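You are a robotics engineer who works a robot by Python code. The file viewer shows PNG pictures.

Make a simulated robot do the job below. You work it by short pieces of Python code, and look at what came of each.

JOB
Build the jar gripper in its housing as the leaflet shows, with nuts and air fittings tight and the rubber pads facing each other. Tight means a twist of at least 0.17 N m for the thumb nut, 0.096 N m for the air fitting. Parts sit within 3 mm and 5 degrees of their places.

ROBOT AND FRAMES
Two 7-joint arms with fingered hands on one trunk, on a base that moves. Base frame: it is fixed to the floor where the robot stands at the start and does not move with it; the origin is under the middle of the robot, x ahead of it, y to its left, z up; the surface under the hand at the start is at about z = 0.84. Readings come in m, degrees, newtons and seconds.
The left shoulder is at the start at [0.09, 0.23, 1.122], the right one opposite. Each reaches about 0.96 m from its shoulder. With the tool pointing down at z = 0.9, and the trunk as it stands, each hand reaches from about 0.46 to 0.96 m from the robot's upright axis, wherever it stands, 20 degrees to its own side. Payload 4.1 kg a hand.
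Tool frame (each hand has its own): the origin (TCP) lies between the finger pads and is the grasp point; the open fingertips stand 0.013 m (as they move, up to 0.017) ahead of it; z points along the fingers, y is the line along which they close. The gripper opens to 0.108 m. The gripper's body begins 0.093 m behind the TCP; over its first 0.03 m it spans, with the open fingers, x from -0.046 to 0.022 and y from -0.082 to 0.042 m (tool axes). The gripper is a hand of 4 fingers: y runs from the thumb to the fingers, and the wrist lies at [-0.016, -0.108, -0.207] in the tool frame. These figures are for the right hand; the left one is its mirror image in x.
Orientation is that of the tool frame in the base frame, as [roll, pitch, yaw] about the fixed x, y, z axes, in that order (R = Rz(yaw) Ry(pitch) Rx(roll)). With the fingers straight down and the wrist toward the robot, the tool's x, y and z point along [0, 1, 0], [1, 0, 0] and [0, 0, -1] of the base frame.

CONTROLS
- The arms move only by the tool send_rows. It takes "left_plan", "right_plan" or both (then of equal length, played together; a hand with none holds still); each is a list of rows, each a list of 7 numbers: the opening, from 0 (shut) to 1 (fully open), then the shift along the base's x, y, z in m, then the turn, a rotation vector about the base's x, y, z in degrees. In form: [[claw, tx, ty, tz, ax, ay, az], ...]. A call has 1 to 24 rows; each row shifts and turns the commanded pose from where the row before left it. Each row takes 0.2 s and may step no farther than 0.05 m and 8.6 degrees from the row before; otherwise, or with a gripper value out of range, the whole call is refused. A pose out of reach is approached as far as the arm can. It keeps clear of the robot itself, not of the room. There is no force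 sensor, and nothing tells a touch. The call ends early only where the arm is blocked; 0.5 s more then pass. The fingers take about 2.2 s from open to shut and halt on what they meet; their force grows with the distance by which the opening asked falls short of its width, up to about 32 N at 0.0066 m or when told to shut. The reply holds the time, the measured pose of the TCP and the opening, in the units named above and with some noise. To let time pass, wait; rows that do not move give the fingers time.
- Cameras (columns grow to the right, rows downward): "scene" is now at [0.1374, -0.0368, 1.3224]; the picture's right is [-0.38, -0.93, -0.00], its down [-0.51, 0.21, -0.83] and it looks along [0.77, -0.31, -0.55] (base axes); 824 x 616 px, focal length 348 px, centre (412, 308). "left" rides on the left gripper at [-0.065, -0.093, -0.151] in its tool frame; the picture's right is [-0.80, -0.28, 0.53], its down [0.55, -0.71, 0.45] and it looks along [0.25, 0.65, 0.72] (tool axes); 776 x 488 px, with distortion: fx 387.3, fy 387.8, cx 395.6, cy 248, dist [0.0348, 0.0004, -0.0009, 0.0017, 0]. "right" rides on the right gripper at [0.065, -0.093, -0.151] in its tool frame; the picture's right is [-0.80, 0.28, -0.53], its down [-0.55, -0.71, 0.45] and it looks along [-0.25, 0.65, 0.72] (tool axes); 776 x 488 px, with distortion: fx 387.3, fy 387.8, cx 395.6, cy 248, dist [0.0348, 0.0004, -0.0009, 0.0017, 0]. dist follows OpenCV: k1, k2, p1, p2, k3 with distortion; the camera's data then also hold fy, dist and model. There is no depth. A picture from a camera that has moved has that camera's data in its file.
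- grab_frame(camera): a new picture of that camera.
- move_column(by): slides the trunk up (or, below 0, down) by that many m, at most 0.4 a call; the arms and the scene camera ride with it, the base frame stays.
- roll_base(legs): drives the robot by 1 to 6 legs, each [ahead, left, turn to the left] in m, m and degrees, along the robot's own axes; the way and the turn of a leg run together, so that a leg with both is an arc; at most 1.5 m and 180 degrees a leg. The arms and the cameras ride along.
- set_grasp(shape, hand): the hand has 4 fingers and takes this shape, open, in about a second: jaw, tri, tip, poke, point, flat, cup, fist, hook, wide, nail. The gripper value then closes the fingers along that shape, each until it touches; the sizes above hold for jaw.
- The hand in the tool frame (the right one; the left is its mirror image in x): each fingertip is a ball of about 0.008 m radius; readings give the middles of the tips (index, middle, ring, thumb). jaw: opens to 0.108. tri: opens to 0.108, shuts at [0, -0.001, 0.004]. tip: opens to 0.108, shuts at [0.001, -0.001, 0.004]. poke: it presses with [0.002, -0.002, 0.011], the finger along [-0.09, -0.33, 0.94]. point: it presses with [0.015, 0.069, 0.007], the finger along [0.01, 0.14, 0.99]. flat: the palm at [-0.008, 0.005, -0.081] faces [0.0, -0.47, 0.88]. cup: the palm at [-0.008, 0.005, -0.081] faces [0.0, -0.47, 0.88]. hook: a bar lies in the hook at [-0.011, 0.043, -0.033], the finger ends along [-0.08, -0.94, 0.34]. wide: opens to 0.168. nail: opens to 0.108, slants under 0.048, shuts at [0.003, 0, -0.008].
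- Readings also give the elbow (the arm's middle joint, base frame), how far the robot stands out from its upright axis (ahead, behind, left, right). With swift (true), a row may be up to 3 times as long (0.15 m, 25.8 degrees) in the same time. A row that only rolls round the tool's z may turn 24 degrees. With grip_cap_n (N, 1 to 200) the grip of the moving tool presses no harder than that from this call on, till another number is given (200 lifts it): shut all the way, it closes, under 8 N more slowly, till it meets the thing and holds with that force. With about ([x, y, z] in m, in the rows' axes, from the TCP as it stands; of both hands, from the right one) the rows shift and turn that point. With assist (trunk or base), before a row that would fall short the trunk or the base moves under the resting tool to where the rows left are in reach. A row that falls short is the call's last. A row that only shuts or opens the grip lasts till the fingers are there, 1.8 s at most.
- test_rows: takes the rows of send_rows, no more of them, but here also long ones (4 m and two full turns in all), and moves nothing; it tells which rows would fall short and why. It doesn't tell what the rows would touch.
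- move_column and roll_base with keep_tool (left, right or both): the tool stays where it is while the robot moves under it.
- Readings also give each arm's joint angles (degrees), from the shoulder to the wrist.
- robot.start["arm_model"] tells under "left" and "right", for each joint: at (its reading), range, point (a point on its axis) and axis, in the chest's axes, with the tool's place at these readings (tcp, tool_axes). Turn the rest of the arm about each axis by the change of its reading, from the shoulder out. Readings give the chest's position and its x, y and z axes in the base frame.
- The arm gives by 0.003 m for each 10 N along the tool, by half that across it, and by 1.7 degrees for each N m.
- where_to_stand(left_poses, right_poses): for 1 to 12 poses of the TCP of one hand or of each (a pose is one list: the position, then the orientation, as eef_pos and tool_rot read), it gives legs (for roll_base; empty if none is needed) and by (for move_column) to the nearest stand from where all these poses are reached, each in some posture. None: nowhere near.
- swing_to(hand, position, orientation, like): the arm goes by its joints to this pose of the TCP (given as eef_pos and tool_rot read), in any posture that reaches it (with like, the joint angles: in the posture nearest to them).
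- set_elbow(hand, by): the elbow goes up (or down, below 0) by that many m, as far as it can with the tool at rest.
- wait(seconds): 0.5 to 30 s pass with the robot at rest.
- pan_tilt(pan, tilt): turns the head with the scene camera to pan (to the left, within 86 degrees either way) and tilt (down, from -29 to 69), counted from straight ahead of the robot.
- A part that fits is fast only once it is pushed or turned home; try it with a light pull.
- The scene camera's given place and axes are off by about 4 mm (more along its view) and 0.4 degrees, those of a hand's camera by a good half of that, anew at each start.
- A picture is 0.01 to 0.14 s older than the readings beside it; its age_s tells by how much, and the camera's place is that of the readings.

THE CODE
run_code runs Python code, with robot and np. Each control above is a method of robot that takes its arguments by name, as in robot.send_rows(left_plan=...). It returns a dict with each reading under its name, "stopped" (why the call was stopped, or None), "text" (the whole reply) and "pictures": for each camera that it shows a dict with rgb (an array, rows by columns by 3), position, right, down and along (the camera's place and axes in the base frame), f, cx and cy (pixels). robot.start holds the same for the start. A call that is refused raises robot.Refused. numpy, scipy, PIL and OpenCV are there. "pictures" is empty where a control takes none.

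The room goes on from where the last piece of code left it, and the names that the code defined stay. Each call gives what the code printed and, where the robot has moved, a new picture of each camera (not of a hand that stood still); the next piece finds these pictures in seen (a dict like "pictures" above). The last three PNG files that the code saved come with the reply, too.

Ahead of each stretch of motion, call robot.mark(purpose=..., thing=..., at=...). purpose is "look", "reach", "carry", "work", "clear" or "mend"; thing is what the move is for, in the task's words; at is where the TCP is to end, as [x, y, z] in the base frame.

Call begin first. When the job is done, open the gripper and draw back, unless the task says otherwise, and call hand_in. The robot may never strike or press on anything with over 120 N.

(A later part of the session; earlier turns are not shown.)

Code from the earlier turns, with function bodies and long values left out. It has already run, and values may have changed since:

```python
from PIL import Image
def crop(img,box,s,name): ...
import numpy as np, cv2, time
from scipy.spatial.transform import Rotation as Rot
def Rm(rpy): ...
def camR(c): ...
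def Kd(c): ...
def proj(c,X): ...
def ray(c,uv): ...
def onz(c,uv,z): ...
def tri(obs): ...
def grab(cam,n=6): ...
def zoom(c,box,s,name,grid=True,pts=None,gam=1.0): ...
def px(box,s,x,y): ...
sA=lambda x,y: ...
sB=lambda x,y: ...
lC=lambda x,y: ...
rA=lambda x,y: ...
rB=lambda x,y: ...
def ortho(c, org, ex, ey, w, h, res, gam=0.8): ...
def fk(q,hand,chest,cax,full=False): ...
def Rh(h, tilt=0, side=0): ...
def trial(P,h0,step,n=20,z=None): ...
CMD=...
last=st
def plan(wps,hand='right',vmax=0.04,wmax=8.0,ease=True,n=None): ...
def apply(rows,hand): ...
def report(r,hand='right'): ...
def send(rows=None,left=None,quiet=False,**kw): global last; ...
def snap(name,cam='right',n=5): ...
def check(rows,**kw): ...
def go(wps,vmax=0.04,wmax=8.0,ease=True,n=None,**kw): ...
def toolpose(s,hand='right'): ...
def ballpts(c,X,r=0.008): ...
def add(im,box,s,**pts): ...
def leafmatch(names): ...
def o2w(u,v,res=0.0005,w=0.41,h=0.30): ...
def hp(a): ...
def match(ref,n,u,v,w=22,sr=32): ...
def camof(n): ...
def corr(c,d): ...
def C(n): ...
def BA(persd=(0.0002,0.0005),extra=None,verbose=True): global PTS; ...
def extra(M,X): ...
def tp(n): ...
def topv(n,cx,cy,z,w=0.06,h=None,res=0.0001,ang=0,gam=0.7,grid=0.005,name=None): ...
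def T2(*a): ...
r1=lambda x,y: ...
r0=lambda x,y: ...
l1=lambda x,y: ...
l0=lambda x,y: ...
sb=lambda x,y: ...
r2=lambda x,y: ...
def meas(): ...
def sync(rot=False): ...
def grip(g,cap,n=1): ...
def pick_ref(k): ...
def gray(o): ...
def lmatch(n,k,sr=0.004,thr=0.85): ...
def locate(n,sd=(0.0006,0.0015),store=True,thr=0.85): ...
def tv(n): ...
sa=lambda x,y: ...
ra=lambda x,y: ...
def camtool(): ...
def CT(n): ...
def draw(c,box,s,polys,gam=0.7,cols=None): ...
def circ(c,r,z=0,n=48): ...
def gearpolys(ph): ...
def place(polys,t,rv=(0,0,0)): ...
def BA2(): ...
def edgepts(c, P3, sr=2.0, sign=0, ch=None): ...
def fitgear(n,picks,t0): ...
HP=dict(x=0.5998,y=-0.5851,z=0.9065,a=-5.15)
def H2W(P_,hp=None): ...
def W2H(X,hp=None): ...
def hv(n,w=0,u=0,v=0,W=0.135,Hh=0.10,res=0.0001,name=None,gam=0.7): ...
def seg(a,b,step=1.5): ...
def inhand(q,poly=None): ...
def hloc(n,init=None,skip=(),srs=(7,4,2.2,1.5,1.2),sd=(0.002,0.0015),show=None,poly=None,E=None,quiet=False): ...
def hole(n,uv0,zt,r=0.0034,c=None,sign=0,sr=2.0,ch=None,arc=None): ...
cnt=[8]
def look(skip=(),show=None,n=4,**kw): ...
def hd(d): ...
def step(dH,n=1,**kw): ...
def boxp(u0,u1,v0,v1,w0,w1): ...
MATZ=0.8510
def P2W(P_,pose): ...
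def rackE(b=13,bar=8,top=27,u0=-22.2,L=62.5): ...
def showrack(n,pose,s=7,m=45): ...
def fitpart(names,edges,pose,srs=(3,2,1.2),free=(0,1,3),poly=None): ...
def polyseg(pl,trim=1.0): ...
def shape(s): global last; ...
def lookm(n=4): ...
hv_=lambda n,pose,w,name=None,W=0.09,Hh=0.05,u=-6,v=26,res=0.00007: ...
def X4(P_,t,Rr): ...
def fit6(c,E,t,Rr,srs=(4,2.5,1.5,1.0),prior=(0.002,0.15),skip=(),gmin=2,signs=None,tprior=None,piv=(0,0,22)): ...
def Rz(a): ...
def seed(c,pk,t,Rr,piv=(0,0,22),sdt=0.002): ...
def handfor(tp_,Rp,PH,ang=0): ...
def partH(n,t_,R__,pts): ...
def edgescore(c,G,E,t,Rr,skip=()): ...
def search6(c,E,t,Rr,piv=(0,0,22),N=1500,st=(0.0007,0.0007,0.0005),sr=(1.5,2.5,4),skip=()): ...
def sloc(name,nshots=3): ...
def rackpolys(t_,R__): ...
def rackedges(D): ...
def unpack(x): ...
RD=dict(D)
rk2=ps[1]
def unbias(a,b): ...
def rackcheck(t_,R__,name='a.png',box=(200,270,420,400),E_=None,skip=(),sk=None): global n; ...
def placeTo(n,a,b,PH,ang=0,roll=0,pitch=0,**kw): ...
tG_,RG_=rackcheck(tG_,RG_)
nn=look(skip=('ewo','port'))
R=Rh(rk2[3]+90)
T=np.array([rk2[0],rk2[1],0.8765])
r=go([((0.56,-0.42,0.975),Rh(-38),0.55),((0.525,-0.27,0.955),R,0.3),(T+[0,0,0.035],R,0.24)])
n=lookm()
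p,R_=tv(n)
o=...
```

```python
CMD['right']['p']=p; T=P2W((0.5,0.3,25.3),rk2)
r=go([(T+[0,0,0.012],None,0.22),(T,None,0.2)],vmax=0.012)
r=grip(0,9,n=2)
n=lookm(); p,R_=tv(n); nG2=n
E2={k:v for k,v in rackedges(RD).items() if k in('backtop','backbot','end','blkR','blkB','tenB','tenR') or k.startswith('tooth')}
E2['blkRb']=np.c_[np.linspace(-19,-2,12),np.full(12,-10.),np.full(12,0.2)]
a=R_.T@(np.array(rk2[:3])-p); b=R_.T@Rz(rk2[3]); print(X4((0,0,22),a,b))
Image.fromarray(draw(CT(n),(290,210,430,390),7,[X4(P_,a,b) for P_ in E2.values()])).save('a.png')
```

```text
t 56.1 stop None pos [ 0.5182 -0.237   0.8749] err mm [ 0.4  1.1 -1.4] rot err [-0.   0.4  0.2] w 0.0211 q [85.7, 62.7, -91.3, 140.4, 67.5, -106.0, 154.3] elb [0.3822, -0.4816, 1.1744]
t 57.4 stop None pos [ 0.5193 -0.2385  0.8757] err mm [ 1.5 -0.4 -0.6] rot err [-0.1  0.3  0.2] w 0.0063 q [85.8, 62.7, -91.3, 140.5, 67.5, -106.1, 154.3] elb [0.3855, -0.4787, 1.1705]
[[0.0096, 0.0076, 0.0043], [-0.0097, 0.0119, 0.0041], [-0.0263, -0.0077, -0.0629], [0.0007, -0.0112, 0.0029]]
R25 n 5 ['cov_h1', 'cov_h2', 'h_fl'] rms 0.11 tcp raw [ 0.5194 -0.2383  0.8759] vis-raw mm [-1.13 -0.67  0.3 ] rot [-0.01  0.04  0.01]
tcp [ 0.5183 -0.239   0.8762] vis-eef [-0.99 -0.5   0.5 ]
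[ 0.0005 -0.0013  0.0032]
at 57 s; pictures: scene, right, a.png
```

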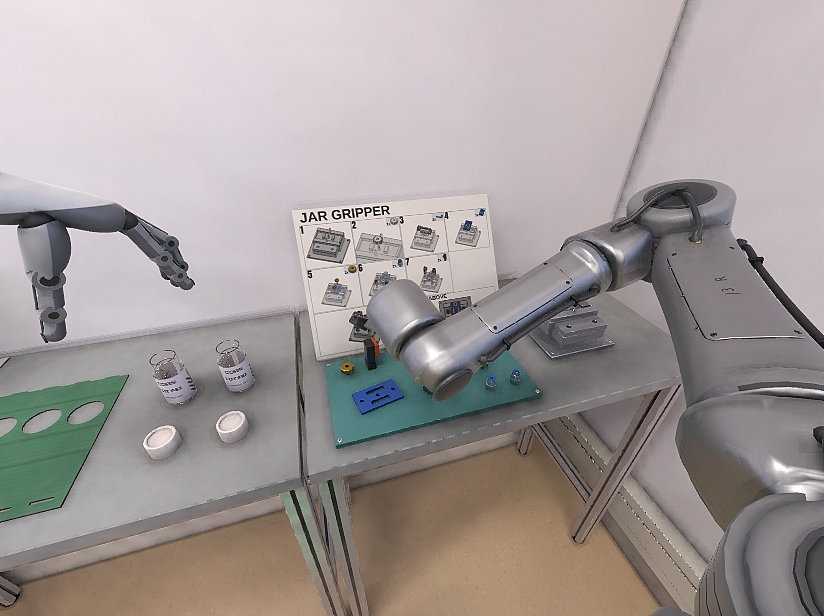

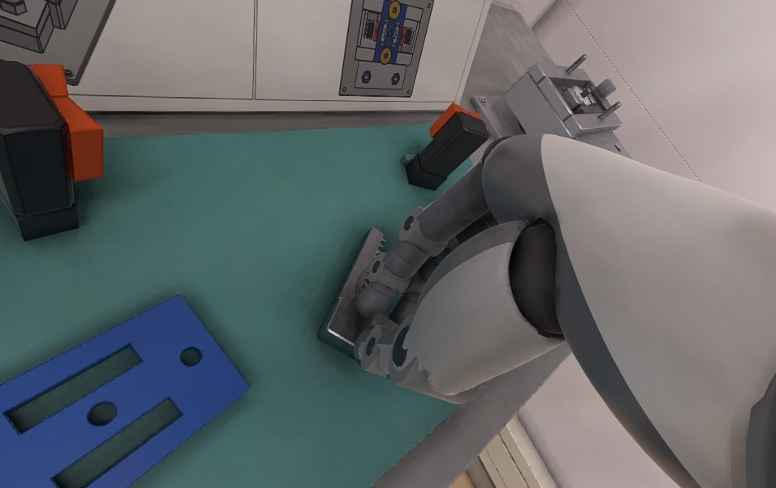

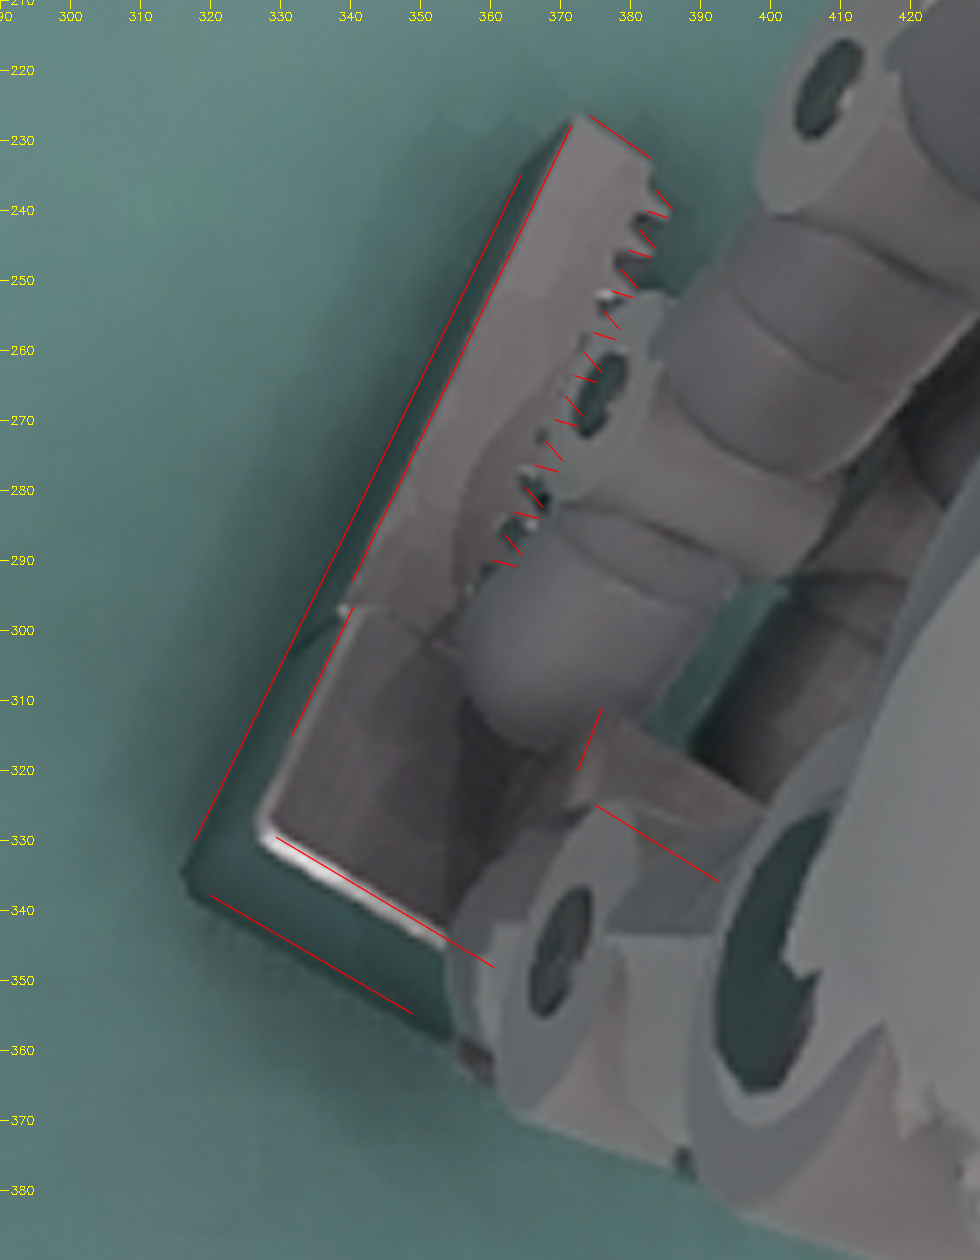

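```python
E2['blkR']=np.c_[np.linspace(-20,-6,10),np.full(10,-10.),np.full(10,RD['b']-0.6)]; E2['blkB']=np.c_[np.full(12,RD['u0']),np.linspace(-8,8,12),np.full(12,RD['b']-0.5)]
for k in list(E2):
    if k.startswith('tooth') and not (k.startswith('tooth4') or k.startswith('tooth3')): del E2[k]
del E2['tenR'],E2['tenB']
aM,bM=fit6(CT(n),E2,a,b,srs=(2,1.2,1.0),prior=([0.002,0.002,0.0001],[0.001,0.001,0.1]))
a2,b2=fit6(CT(n),E2,aM,bM,srs=(1.2,1.0),prior=(0.001,0.1))
CMD['right']['p']=p
robot.mark(purpose='carry',thing='second rack',at=H2W((0,40,16)).tolist())
r=go([(p+[0,0,0.012],None,0),(p+[0,-0.005,0.05],None,0)],vmax=0.015); print(r['right_fingertips'])
cnt[0]+=1; n='R%d'%cnt[0]; snap(n,n=4)
a3,b3=search6(CT(n),E2,aM,bM,sr=(3,3,3)); a3,b3=fit6(CT(n),E2,a3,b3,srs=(1.2,1.0),prior=(0.0007,0.1)); print(X4((0,0,22),a3,b3),np.degrees(Rot.from_matrix(b3@bM.T).as_rotvec()))
Image.fromarray(draw(CT(n),(290,210,430,390),7,[X4(P_,a3,b3) for P_ in E2.values()])).save('a.png')
```

```text
fit6 n 125 med 0.2 dx [-0.03 -0.71 -0.05] dr [-0.03  0.02 -0.29] sd [0.06 0.09 0.1 ] [0.05 0.06 0.1 ]
fit6 n 127 med 0.13 dx [ 0.01 -0.52 -0.73] dr [0.17 0.87 0.09] sd [0.18 0.28 0.65] [0.29 0.36 0.11]
t 58.9 stop None pos [ 0.5197 -0.2424  0.9242] err mm [ 1.4  1.6 -2. ] rot err [-0.1  0.4  0.2] w 0.0064 q [93.9, 66.0, -91.2, 141.3, 75.0, -104.8, 152.0] elb [0.3666, -0.482, 1.2147]
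[[0.0087, 0.0072, 0.0027], [-0.0096, 0.0084, 0.0039], [-0.0273, -0.0048, -0.0708], [0.0017, -0.0078, 0.0018]]
search [-0.09  0.56 -0.12] [-5.4 -2.4 -5.2] 341.0
fit6 n 12 med 0.34 dx [ 0.27 -0.05  0.12] dr [-0.18 -0.55  0.24] sd [0.3  0.35 0.65] [0.79 1.34 1.88]
[ 0.0007 -0.0015  0.0031] [-5.5932 -2.9413 -4.9977]
at 59 s; pictures: scene, right, a.png
```

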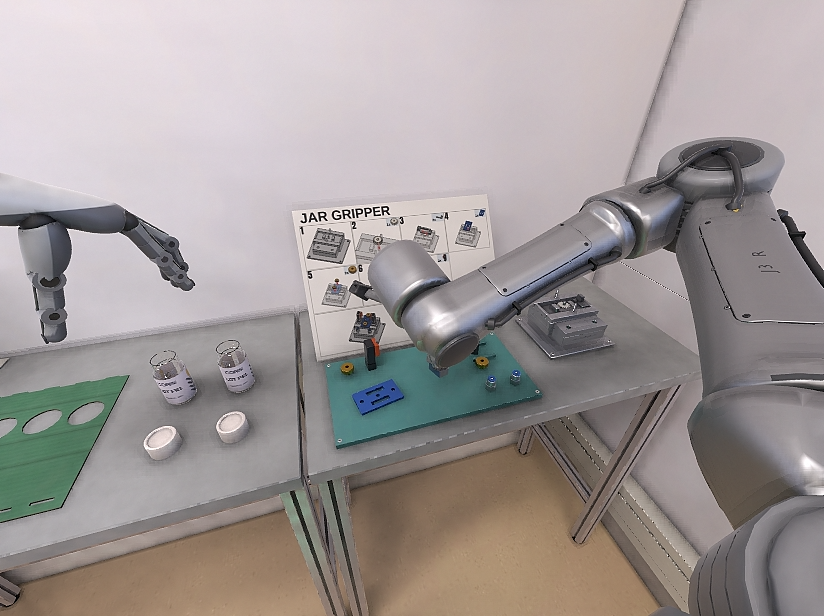

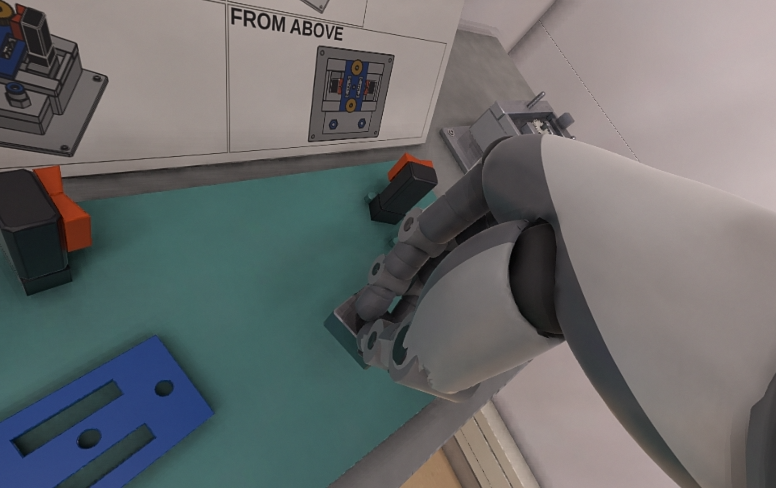

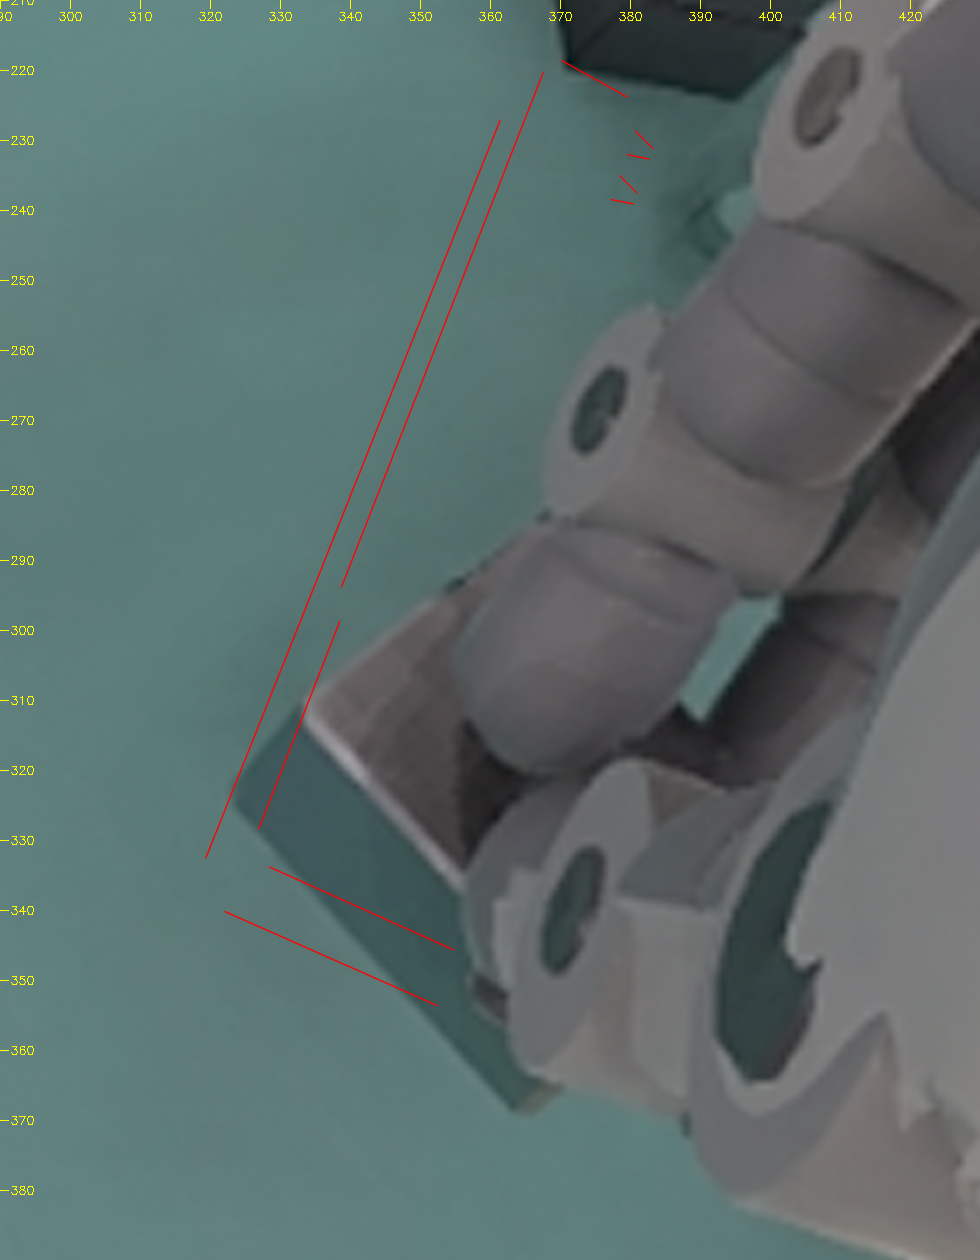

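```python
u0=RD['u0']
pk=[((u0+.4,-9.6,12.5),(333.7,312)),((u0+.3,-9.7,0.3),(323,323.5)),((RD['uf']-.3,-9.7,0.3),(364,369)),((u0+.3,10,12.6),(353,295))]
best=None
for yaw in (20,30):
    pv=X4((0,0,22),aM,bM); b0=Rot.from_euler('z',yaw,degrees=True).as_matrix()@bM
    a3,b3=seed(CT(n),pk,pv-b0@[0,0,0.022],b0,sdt=0.0015)
print(np.degrees(Rot.from_matrix(b3@bM.T).as_rotvec()),X4((0,0,22),a3,b3))
locate(n,sd=(0.0015,0.0012),store=False); p,R_=tv(n); sn=sloc('S26')
RP=boxp(u0,RD['uf'],-10,10,0,13)+boxp(u0,-10.1,10,62.7,0,9)+boxp(-6.5,7.5,-4,4,13,27)
o1=draw(CT(n),(300,230,450,390),5,[X4(P_,a3,b3) for P_ in RP]); o2=draw(C(sn),(410,330,490,410),10,[X4(P_,a3,b3)@R_.T+p for P_ in RP],gam=0.8)
Image.fromarray(np.hstack([o1,o2])).save('a.png')
print(p+X4([(0,0,22),(u0,-10,0),(u0,62,0),(10,-10,0)],a3,b3)@R_.T)
```

```text
seed [-2.15  5.08  3.28] [14.  -1.5  1.5] 22.99517871380545
seed [-2.15  5.08  3.28] [14.1 -0.3 -8.5] 22.99517871157154
[13.6273 -3.9394 21.3807] [-0.0016  0.0031  0.0064]
R26 n 9 ['cov_h1', 'cov_h2', 'h_fl'] rms 0.13 tcp raw [ 0.519  -0.2427  0.9261] vis-raw mm [-0.4  -0.57 -0.08] rot [-0.03  0.01 -0.01]
S26 3 0.07
[[ 0.5188 -0.2468  0.9196]
 [ 0.5352 -0.229   0.898 ]
 [ 0.5461 -0.2984  0.8824]
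 [ 0.5043 -0.2346  0.9015]]
at 59 s; pictures: a.png
```

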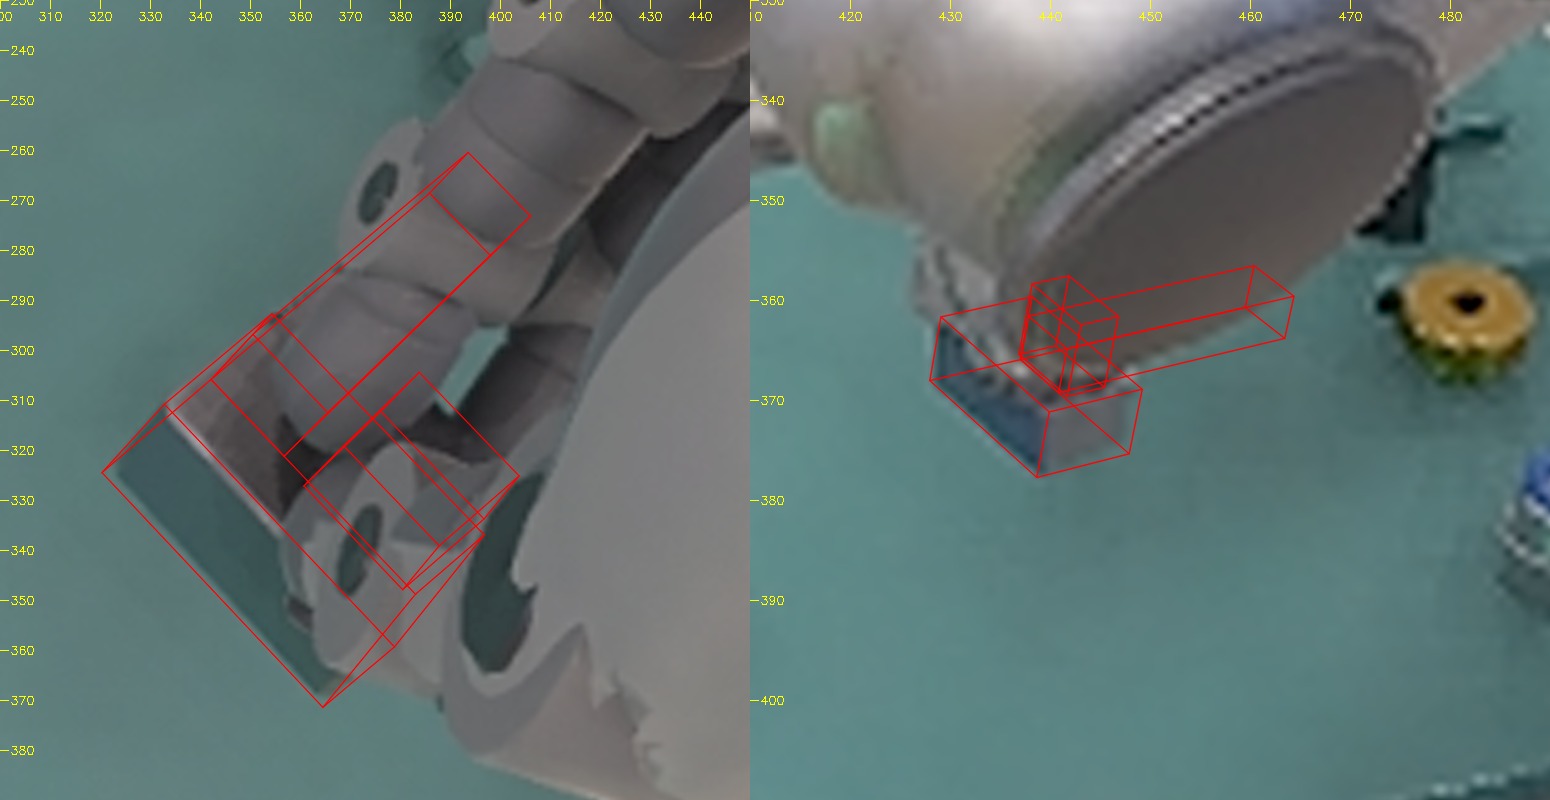

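```python
CMD['right']['p']=p
robot.mark(purpose='mend',thing='second rack',at=(p+[0,0,-0.047]).tolist())
Rn=CMD['right']['R']@Rot.from_euler('x',-6,degrees=True).as_matrix()
r=go([(p+[0,0,-0.028],Rn,0),(p+[0,0,-0.0465],Rn,0)],vmax=0.012); print(r['right_fingertips'])
send([[0.27,0,0,0,0,0,0]],quiet=True)
r=go([(p+[0,0,-0.012],Rh(-80),0.3)],vmax=0.015)
shape('tip')
n=lookm(); 
o=topv(n,0.525,-0.26,0.8602,0.11,0.08,res=0.0001,name='a.png')
```

```text
t 60.6 stop None pos [ 0.5189 -0.2429  0.8782] err mm [ 0.3  0.4 -1.3] rot err [-0.2  0.3  0.1] w 0.0025 q [93.2, 60.0, -101.4, 141.5, 66.3, -106.0, 159.6] elb [0.3938, -0.4572, 1.1999]
[[0.0087, 0.0072, 0.0027], [-0.0086, 0.0098, 0.0034], [-0.0273, -0.0048, -0.0708], [0.0011, -0.0064, 0.0027]]
t 63.6 stop None pos [ 0.5202 -0.2415  0.9148] err mm [1.6 1.8 0.8] rot err [0.1 0.2 0.1] w 0.0325 q [104.8, 60.0, -103.1, 134.6, 89.5, -99.6, 170.9] elb [0.3854, -0.4359, 1.2629]
tip 0.0985 [[0.0011, 0.0608, 0.0034], [-0.0097, -0.0046, -0.0474], [-0.0271, -0.0069, -0.0601], [-0.0066, -0.0596, 0.0011]] [0.5201, -0.2417, 0.913]
R27 n 6 ['nutR', 'cov_h2', 'h_fl', 'port1'] rms 0.2 tcp raw [ 0.5211 -0.2417  0.9148] vis-raw mm [-2.24 -0.91  0.37] rot [ 0.08  0.02 -0.02]
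tcp [ 0.5189 -0.2426  0.9152] vis-eef [-1.21 -0.88  2.17]
at 65 s; pictures: scene, right, a.png
```

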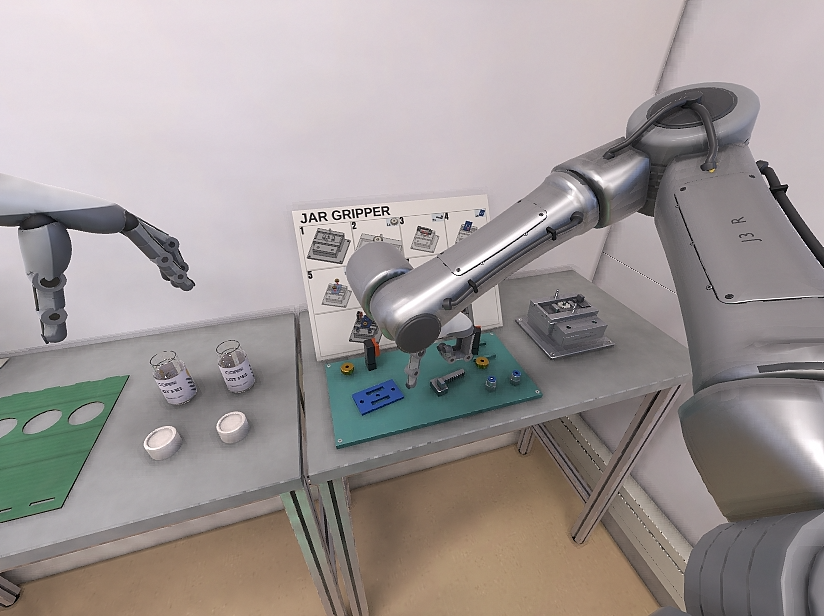

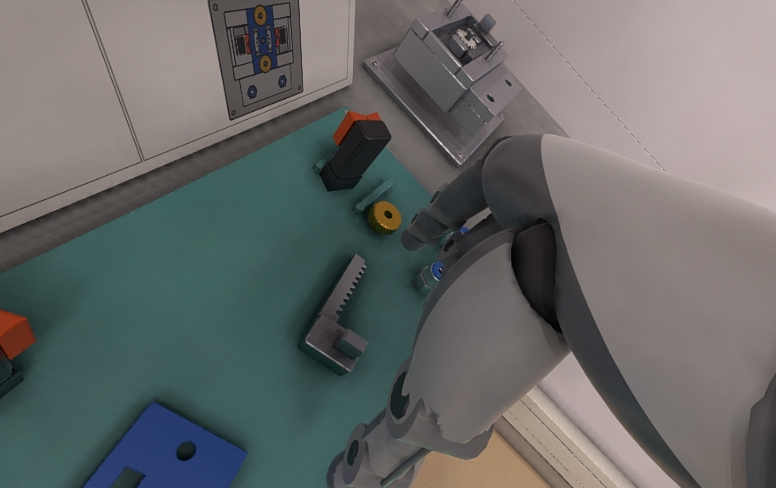

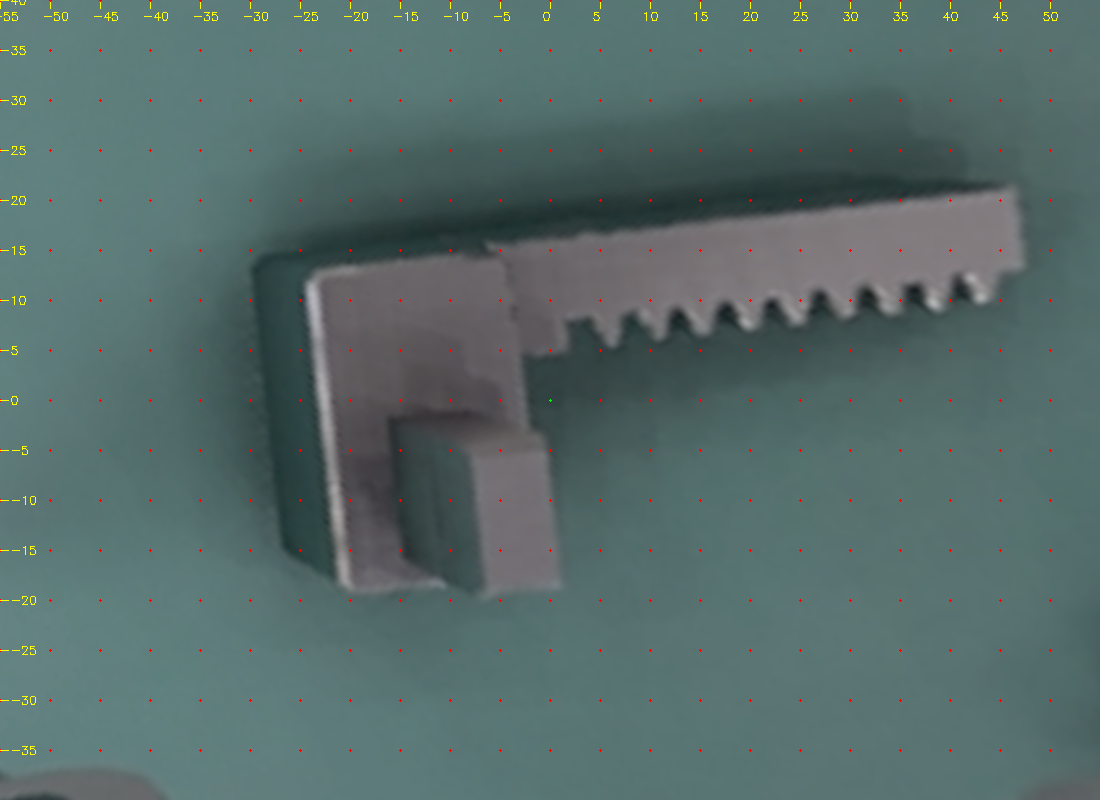

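```python
EF={k:v for k,v in rackedges(RD).items() if not k.startswith('gap')}
rk2=fitpart([n],list(EF.values()),[0.5168,-0.2465,MATZ,-174.0],srs=(3,2,1.2,1.0))
p,R_=tv(n); CMD['right']['p']=p
R=Rh(rk2[3]+90); T=P2W((-1.2,0.6,25.6),rk2); print(T)
robot.mark(purpose='reach',thing='second rack',at=T.tolist())
rows=plan([(T+[0,0,0.02],R,0.3),(T+[0,0,0.008],R,0.22),(T,R,0.2)],vmax=0.008); print(robot.test_rows(right_plan=rows)['text'])
Image.fromarray(draw(C(n),(270,230,420,400),6,[P2W(v,rk2) for v in EF.values()])).save('a.png')
```

```text
fit [   0.5179   -0.2462    0.851  -173.9994] med 0.28 134
[ 0.5192 -0.2466  0.8766]
every row is in reach
right fingertips at the last pose, as now bent (base frame): [[0.526, -0.308, 0.87], [0.51, -0.244, 0.925], [0.493, -0.243, 0.934], [0.507, -0.186, 0.873]]
at 65 s; pictures: scene, a.png
```

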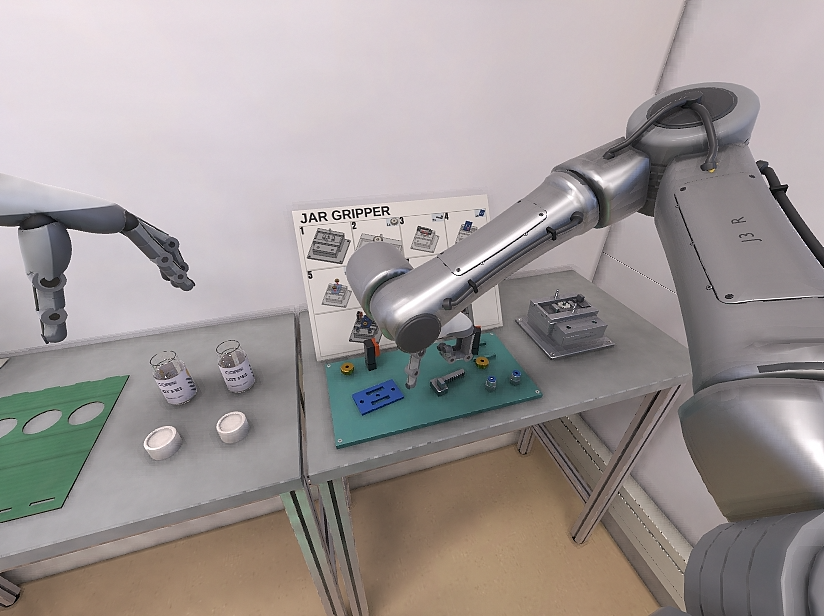

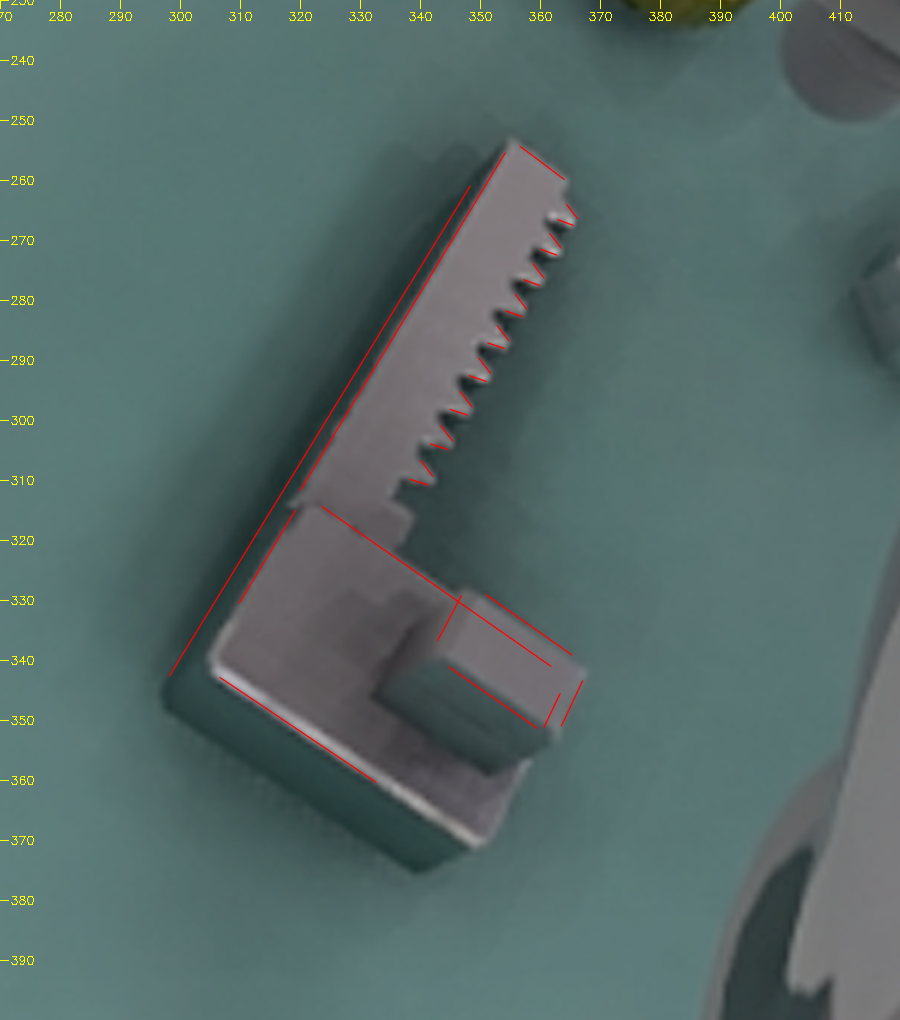

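```python
T=P2W((-0.5,0.6,25.6),rk2)
r=go([(T+[0,0,0.022],R,0.3),(T+[0,0,0.008],R,0.22),(T,R,0.2)],vmax=0.006); print(r['right_fingertips'])
r=grip(0,9,n=2)
n=lookm(); p,R_=tv(n); nG2=n
a=R_.T@(np.array(rk2[:3])-p); b=R_.T@Rz(rk2[3]); print(X4((0,0,22),a,b))
E2.update({k:v for k,v in rackedges(RD).items() if k.startswith('tooth')})
aM,bM=fit6(CT(n),E2,a,b,srs=(3,2,1.2,1.0),prior=([0.002,0.002,0.0001],[0.001,0.001,0.1]))
o1=draw(CT(n),(290,210,430,390),5,[X4(P_,aM,bM) for P_ in E2.values()])
CMD['right']['p']=p
robot.mark(purpose='carry',thing='second rack',at=H2W((0,40,16)).tolist())
r=go([(p+[0,0,0.012],None,0),(p+[0.004,-0.004,0.05],None,0)],vmax=0.012); print(r['right_fingertips'])
cnt[0]+=1; n='R%d'%cnt[0]; snap(n,n=4)
a3,b3=search6(CT(n),E2,aM,bM,sr=(4,4,4),N=3000); a3,b3=fit6(CT(n),E2,a3,b3,srs=(1.2,1.0),prior=(0.0007,0.1)); print(X4((0,0,22),a3,b3),np.degrees(Rot.from_matrix(b3@bM.T).as_rotvec()))
Image.fromarray(np.hstack([o1,draw(CT(n),(290,210,430,390),5,[X4(P_,a3,b3) for P_ in E2.values()])])).save('a.png')
```

```text
t 68.9 stop None pos [ 0.5204 -0.2491  0.8743] err mm [ 1.9 -2.4 -2.3] rot err [-0.1  0.5  0.1] w 0.0269 q [82.6, 59.3, -82.7, 132.7, 83.7, -114.9, 173.5] elb [0.3933, -0.4679, 1.1498]
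[[0.0004, 0.0181, 0.0047], [-0.0083, -0.0041, -0.0507], [-0.027, -0.007, -0.0616], [-0.0012, -0.0232, 0.0034]]
t 70.6 stop None pos [ 0.5204 -0.2491  0.8743] err mm [ 1.9 -2.4 -2.3] rot err [-0.1  0.5  0.1] w 0.0047 q [82.6, 59.3, -82.8, 132.7, 83.7, -114.9, 173.5] elb [0.3933, -0.4679, 1.1498]
[[0.0021, 0.0066, 0.0046], [-0.0092, -0.0046, -0.0551], [-0.0264, -0.0078, -0.0641], [0.0003, -0.012, 0.0038]]
R28 n 1 ['nutR'] rms 0.03 tcp raw [ 0.521  -0.2473  0.8754] vis-raw mm [-1.48 -1.3   1.81] rot [0.01 0.02 0.  ]
tcp [ 0.5196 -0.2486  0.8772] vis-eef [-0.84  0.51  2.89]
[-0.0013 -0.0026  0.0042]
fit6 n 156 med 0.19 dx [ 0.37 -0.51 -0.04] dr [-0.02  0.   -0.54] sd [0.06 0.08 0.09] [0.05 0.06 0.11]
t 72.3 stop None pos [ 0.5257 -0.2527  0.9262] err mm [ 2.1 -0.1 -1. ] rot err [0.  0.5 0.1] w 0.0056 q [95.7, 62.2, -90.0, 132.4, 91.1, -109.6, 170.9] elb [0.3833, -0.4596, 1.2222]
[[0.0021, 0.0066, 0.0046], [-0.0095, -0.0036, -0.0628], [-0.0266, -0.0048, -0.0705], [0.0003, -0.012, 0.0038]]
search [ 0.31 -0.14 -0.9 ] [ 3.3 -1.9 -0.4] 1573.0
fit6 n 163 med 0.21 dx [-0.24 -0.09 -0.24] dr [0.06 0.8  0.02] sd [0.16 0.22 0.49] [0.23 0.36 0.12]
[-0.0009 -0.0033  0.003 ] [ 3.3688 -1.1354 -0.3689]
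at 72 s; pictures: scene, right, a.png
```

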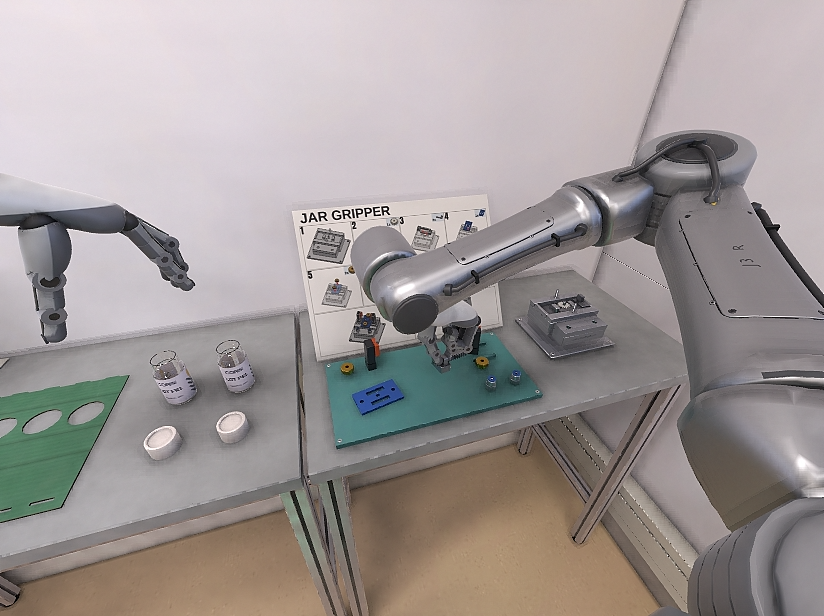

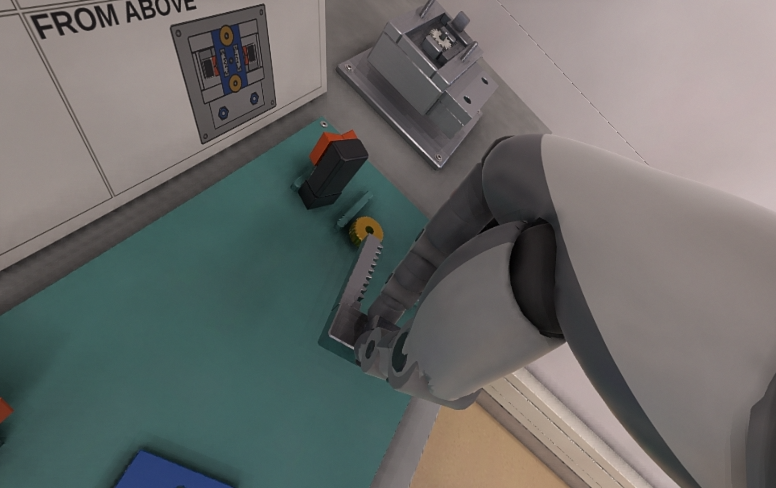

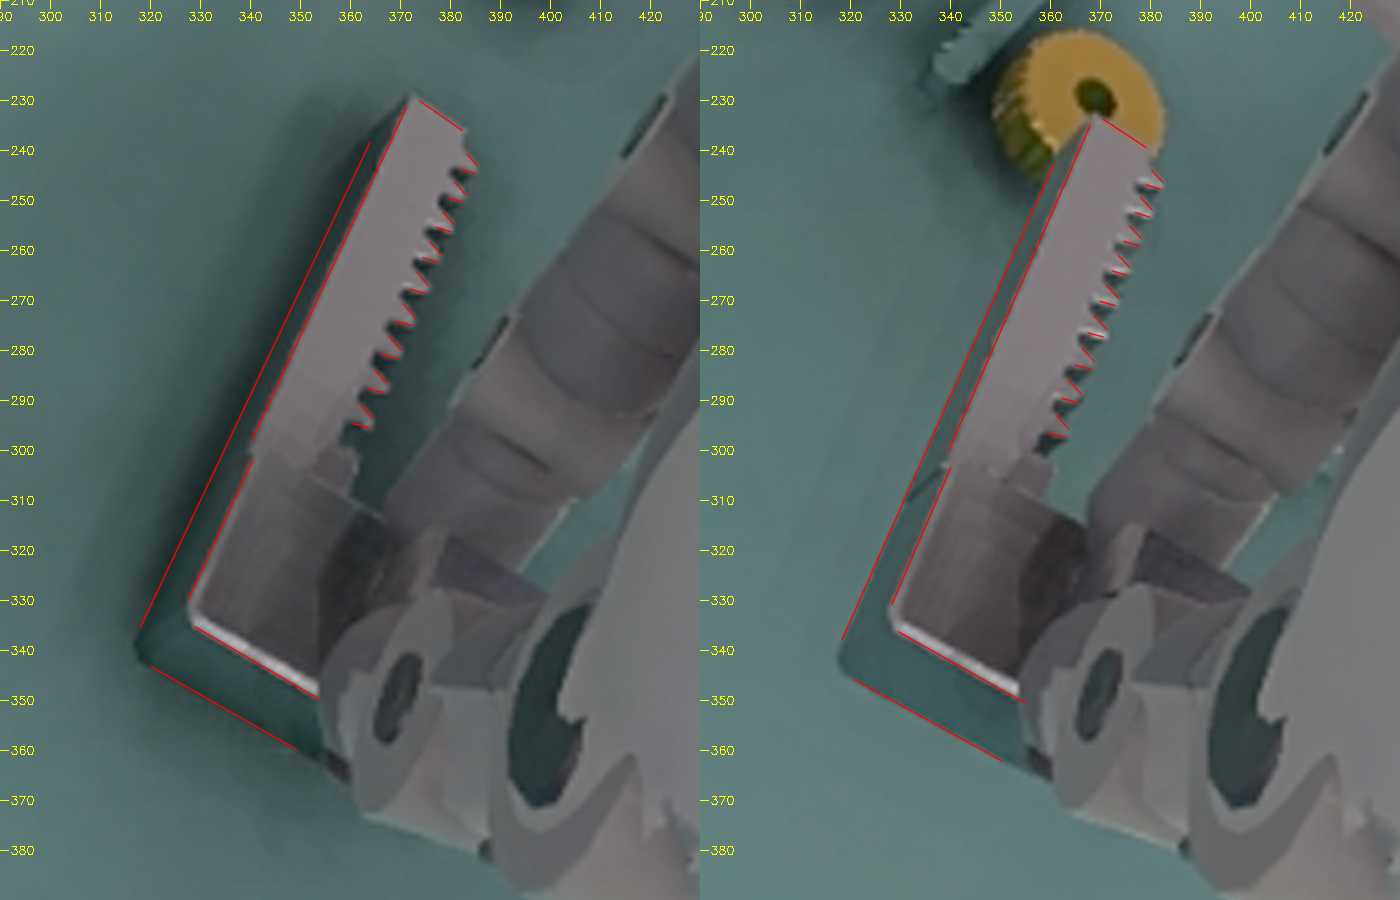

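```python
CMD['right']['p']=np.array(last['right_eef_pos'])+[-0.001,0,0]
T,R=handfor(a3,b3,(0.4,40,11),ang=180); p=CMD['right']['p']
r=go([(p+[0.01,-0.015,0.045],None,0),((0.575,-0.40,0.985),R,0),(T+[0,0.015,0.03],R,0),(T,R,0)],vmax=0.03); print(r['right_fingertips'])
SK2=('ewo','stopuF','stopo','stopi','inmF','inN','inmN','stopuN')
tG_,RG_=rackcheck(a3,b3,E_=E2,box=(280,190,440,390),sk=SK2); hv(n,w=0,name='b.png',res=0.00011);
```

```text
t 75.6 stop None pos [ 0.6033 -0.5502  0.9427] err mm [-1.  -1.7 -0. ] rot err [0.4 0.4 0.4] w 0.0055 q [101.8, 81.1, -113.9, 105.0, 76.8, -93.2, 136.5] elb [0.2821, -0.5431, 1.2491]
[[0.0021, 0.0066, 0.0046], [-0.0095, -0.0036, -0.0628], [-0.0266, -0.0048, -0.0705], [0.0003, -0.012, 0.0038]]
R30 pts 154 med 0.19 tcp(H) [-1.8  35.03 37.  ] vis-raw [-2.73 -0.99  0.4 ] vis-eef [-2.15  0.15  0.8 ] rot [-0.02  0.03  0.02]
search [0.07 0.45 1.26] [ 0.4 -1.9 -0.7] 1639.0
fit6 n 166 med 0.19 dx [ 0.02 -0.27 -0.63] dr [0.3  0.59 0.09] sd [0.19 0.28 0.64] [0.27 0.35 0.11]
fit6 n 155 med 0.15 dx [ 0.1  -0.14 -0.39] dr [ 0.15 -0.06  0.02] sd [0.19 0.28 0.63] [0.27 0.34 0.11]
[[ -2.48    38.1523  33.5861]
 [ 18.2029  48.9431  11.0784]
 [ 19.0764 -23.0312   9.3638]
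 [  6.9919  24.8023  10.9149]
 [  7.3073  -1.1884  10.2957]] [-0.0007 -0.0033  0.0033]
at 76 s; pictures: scene, right, a.png, b.png
```

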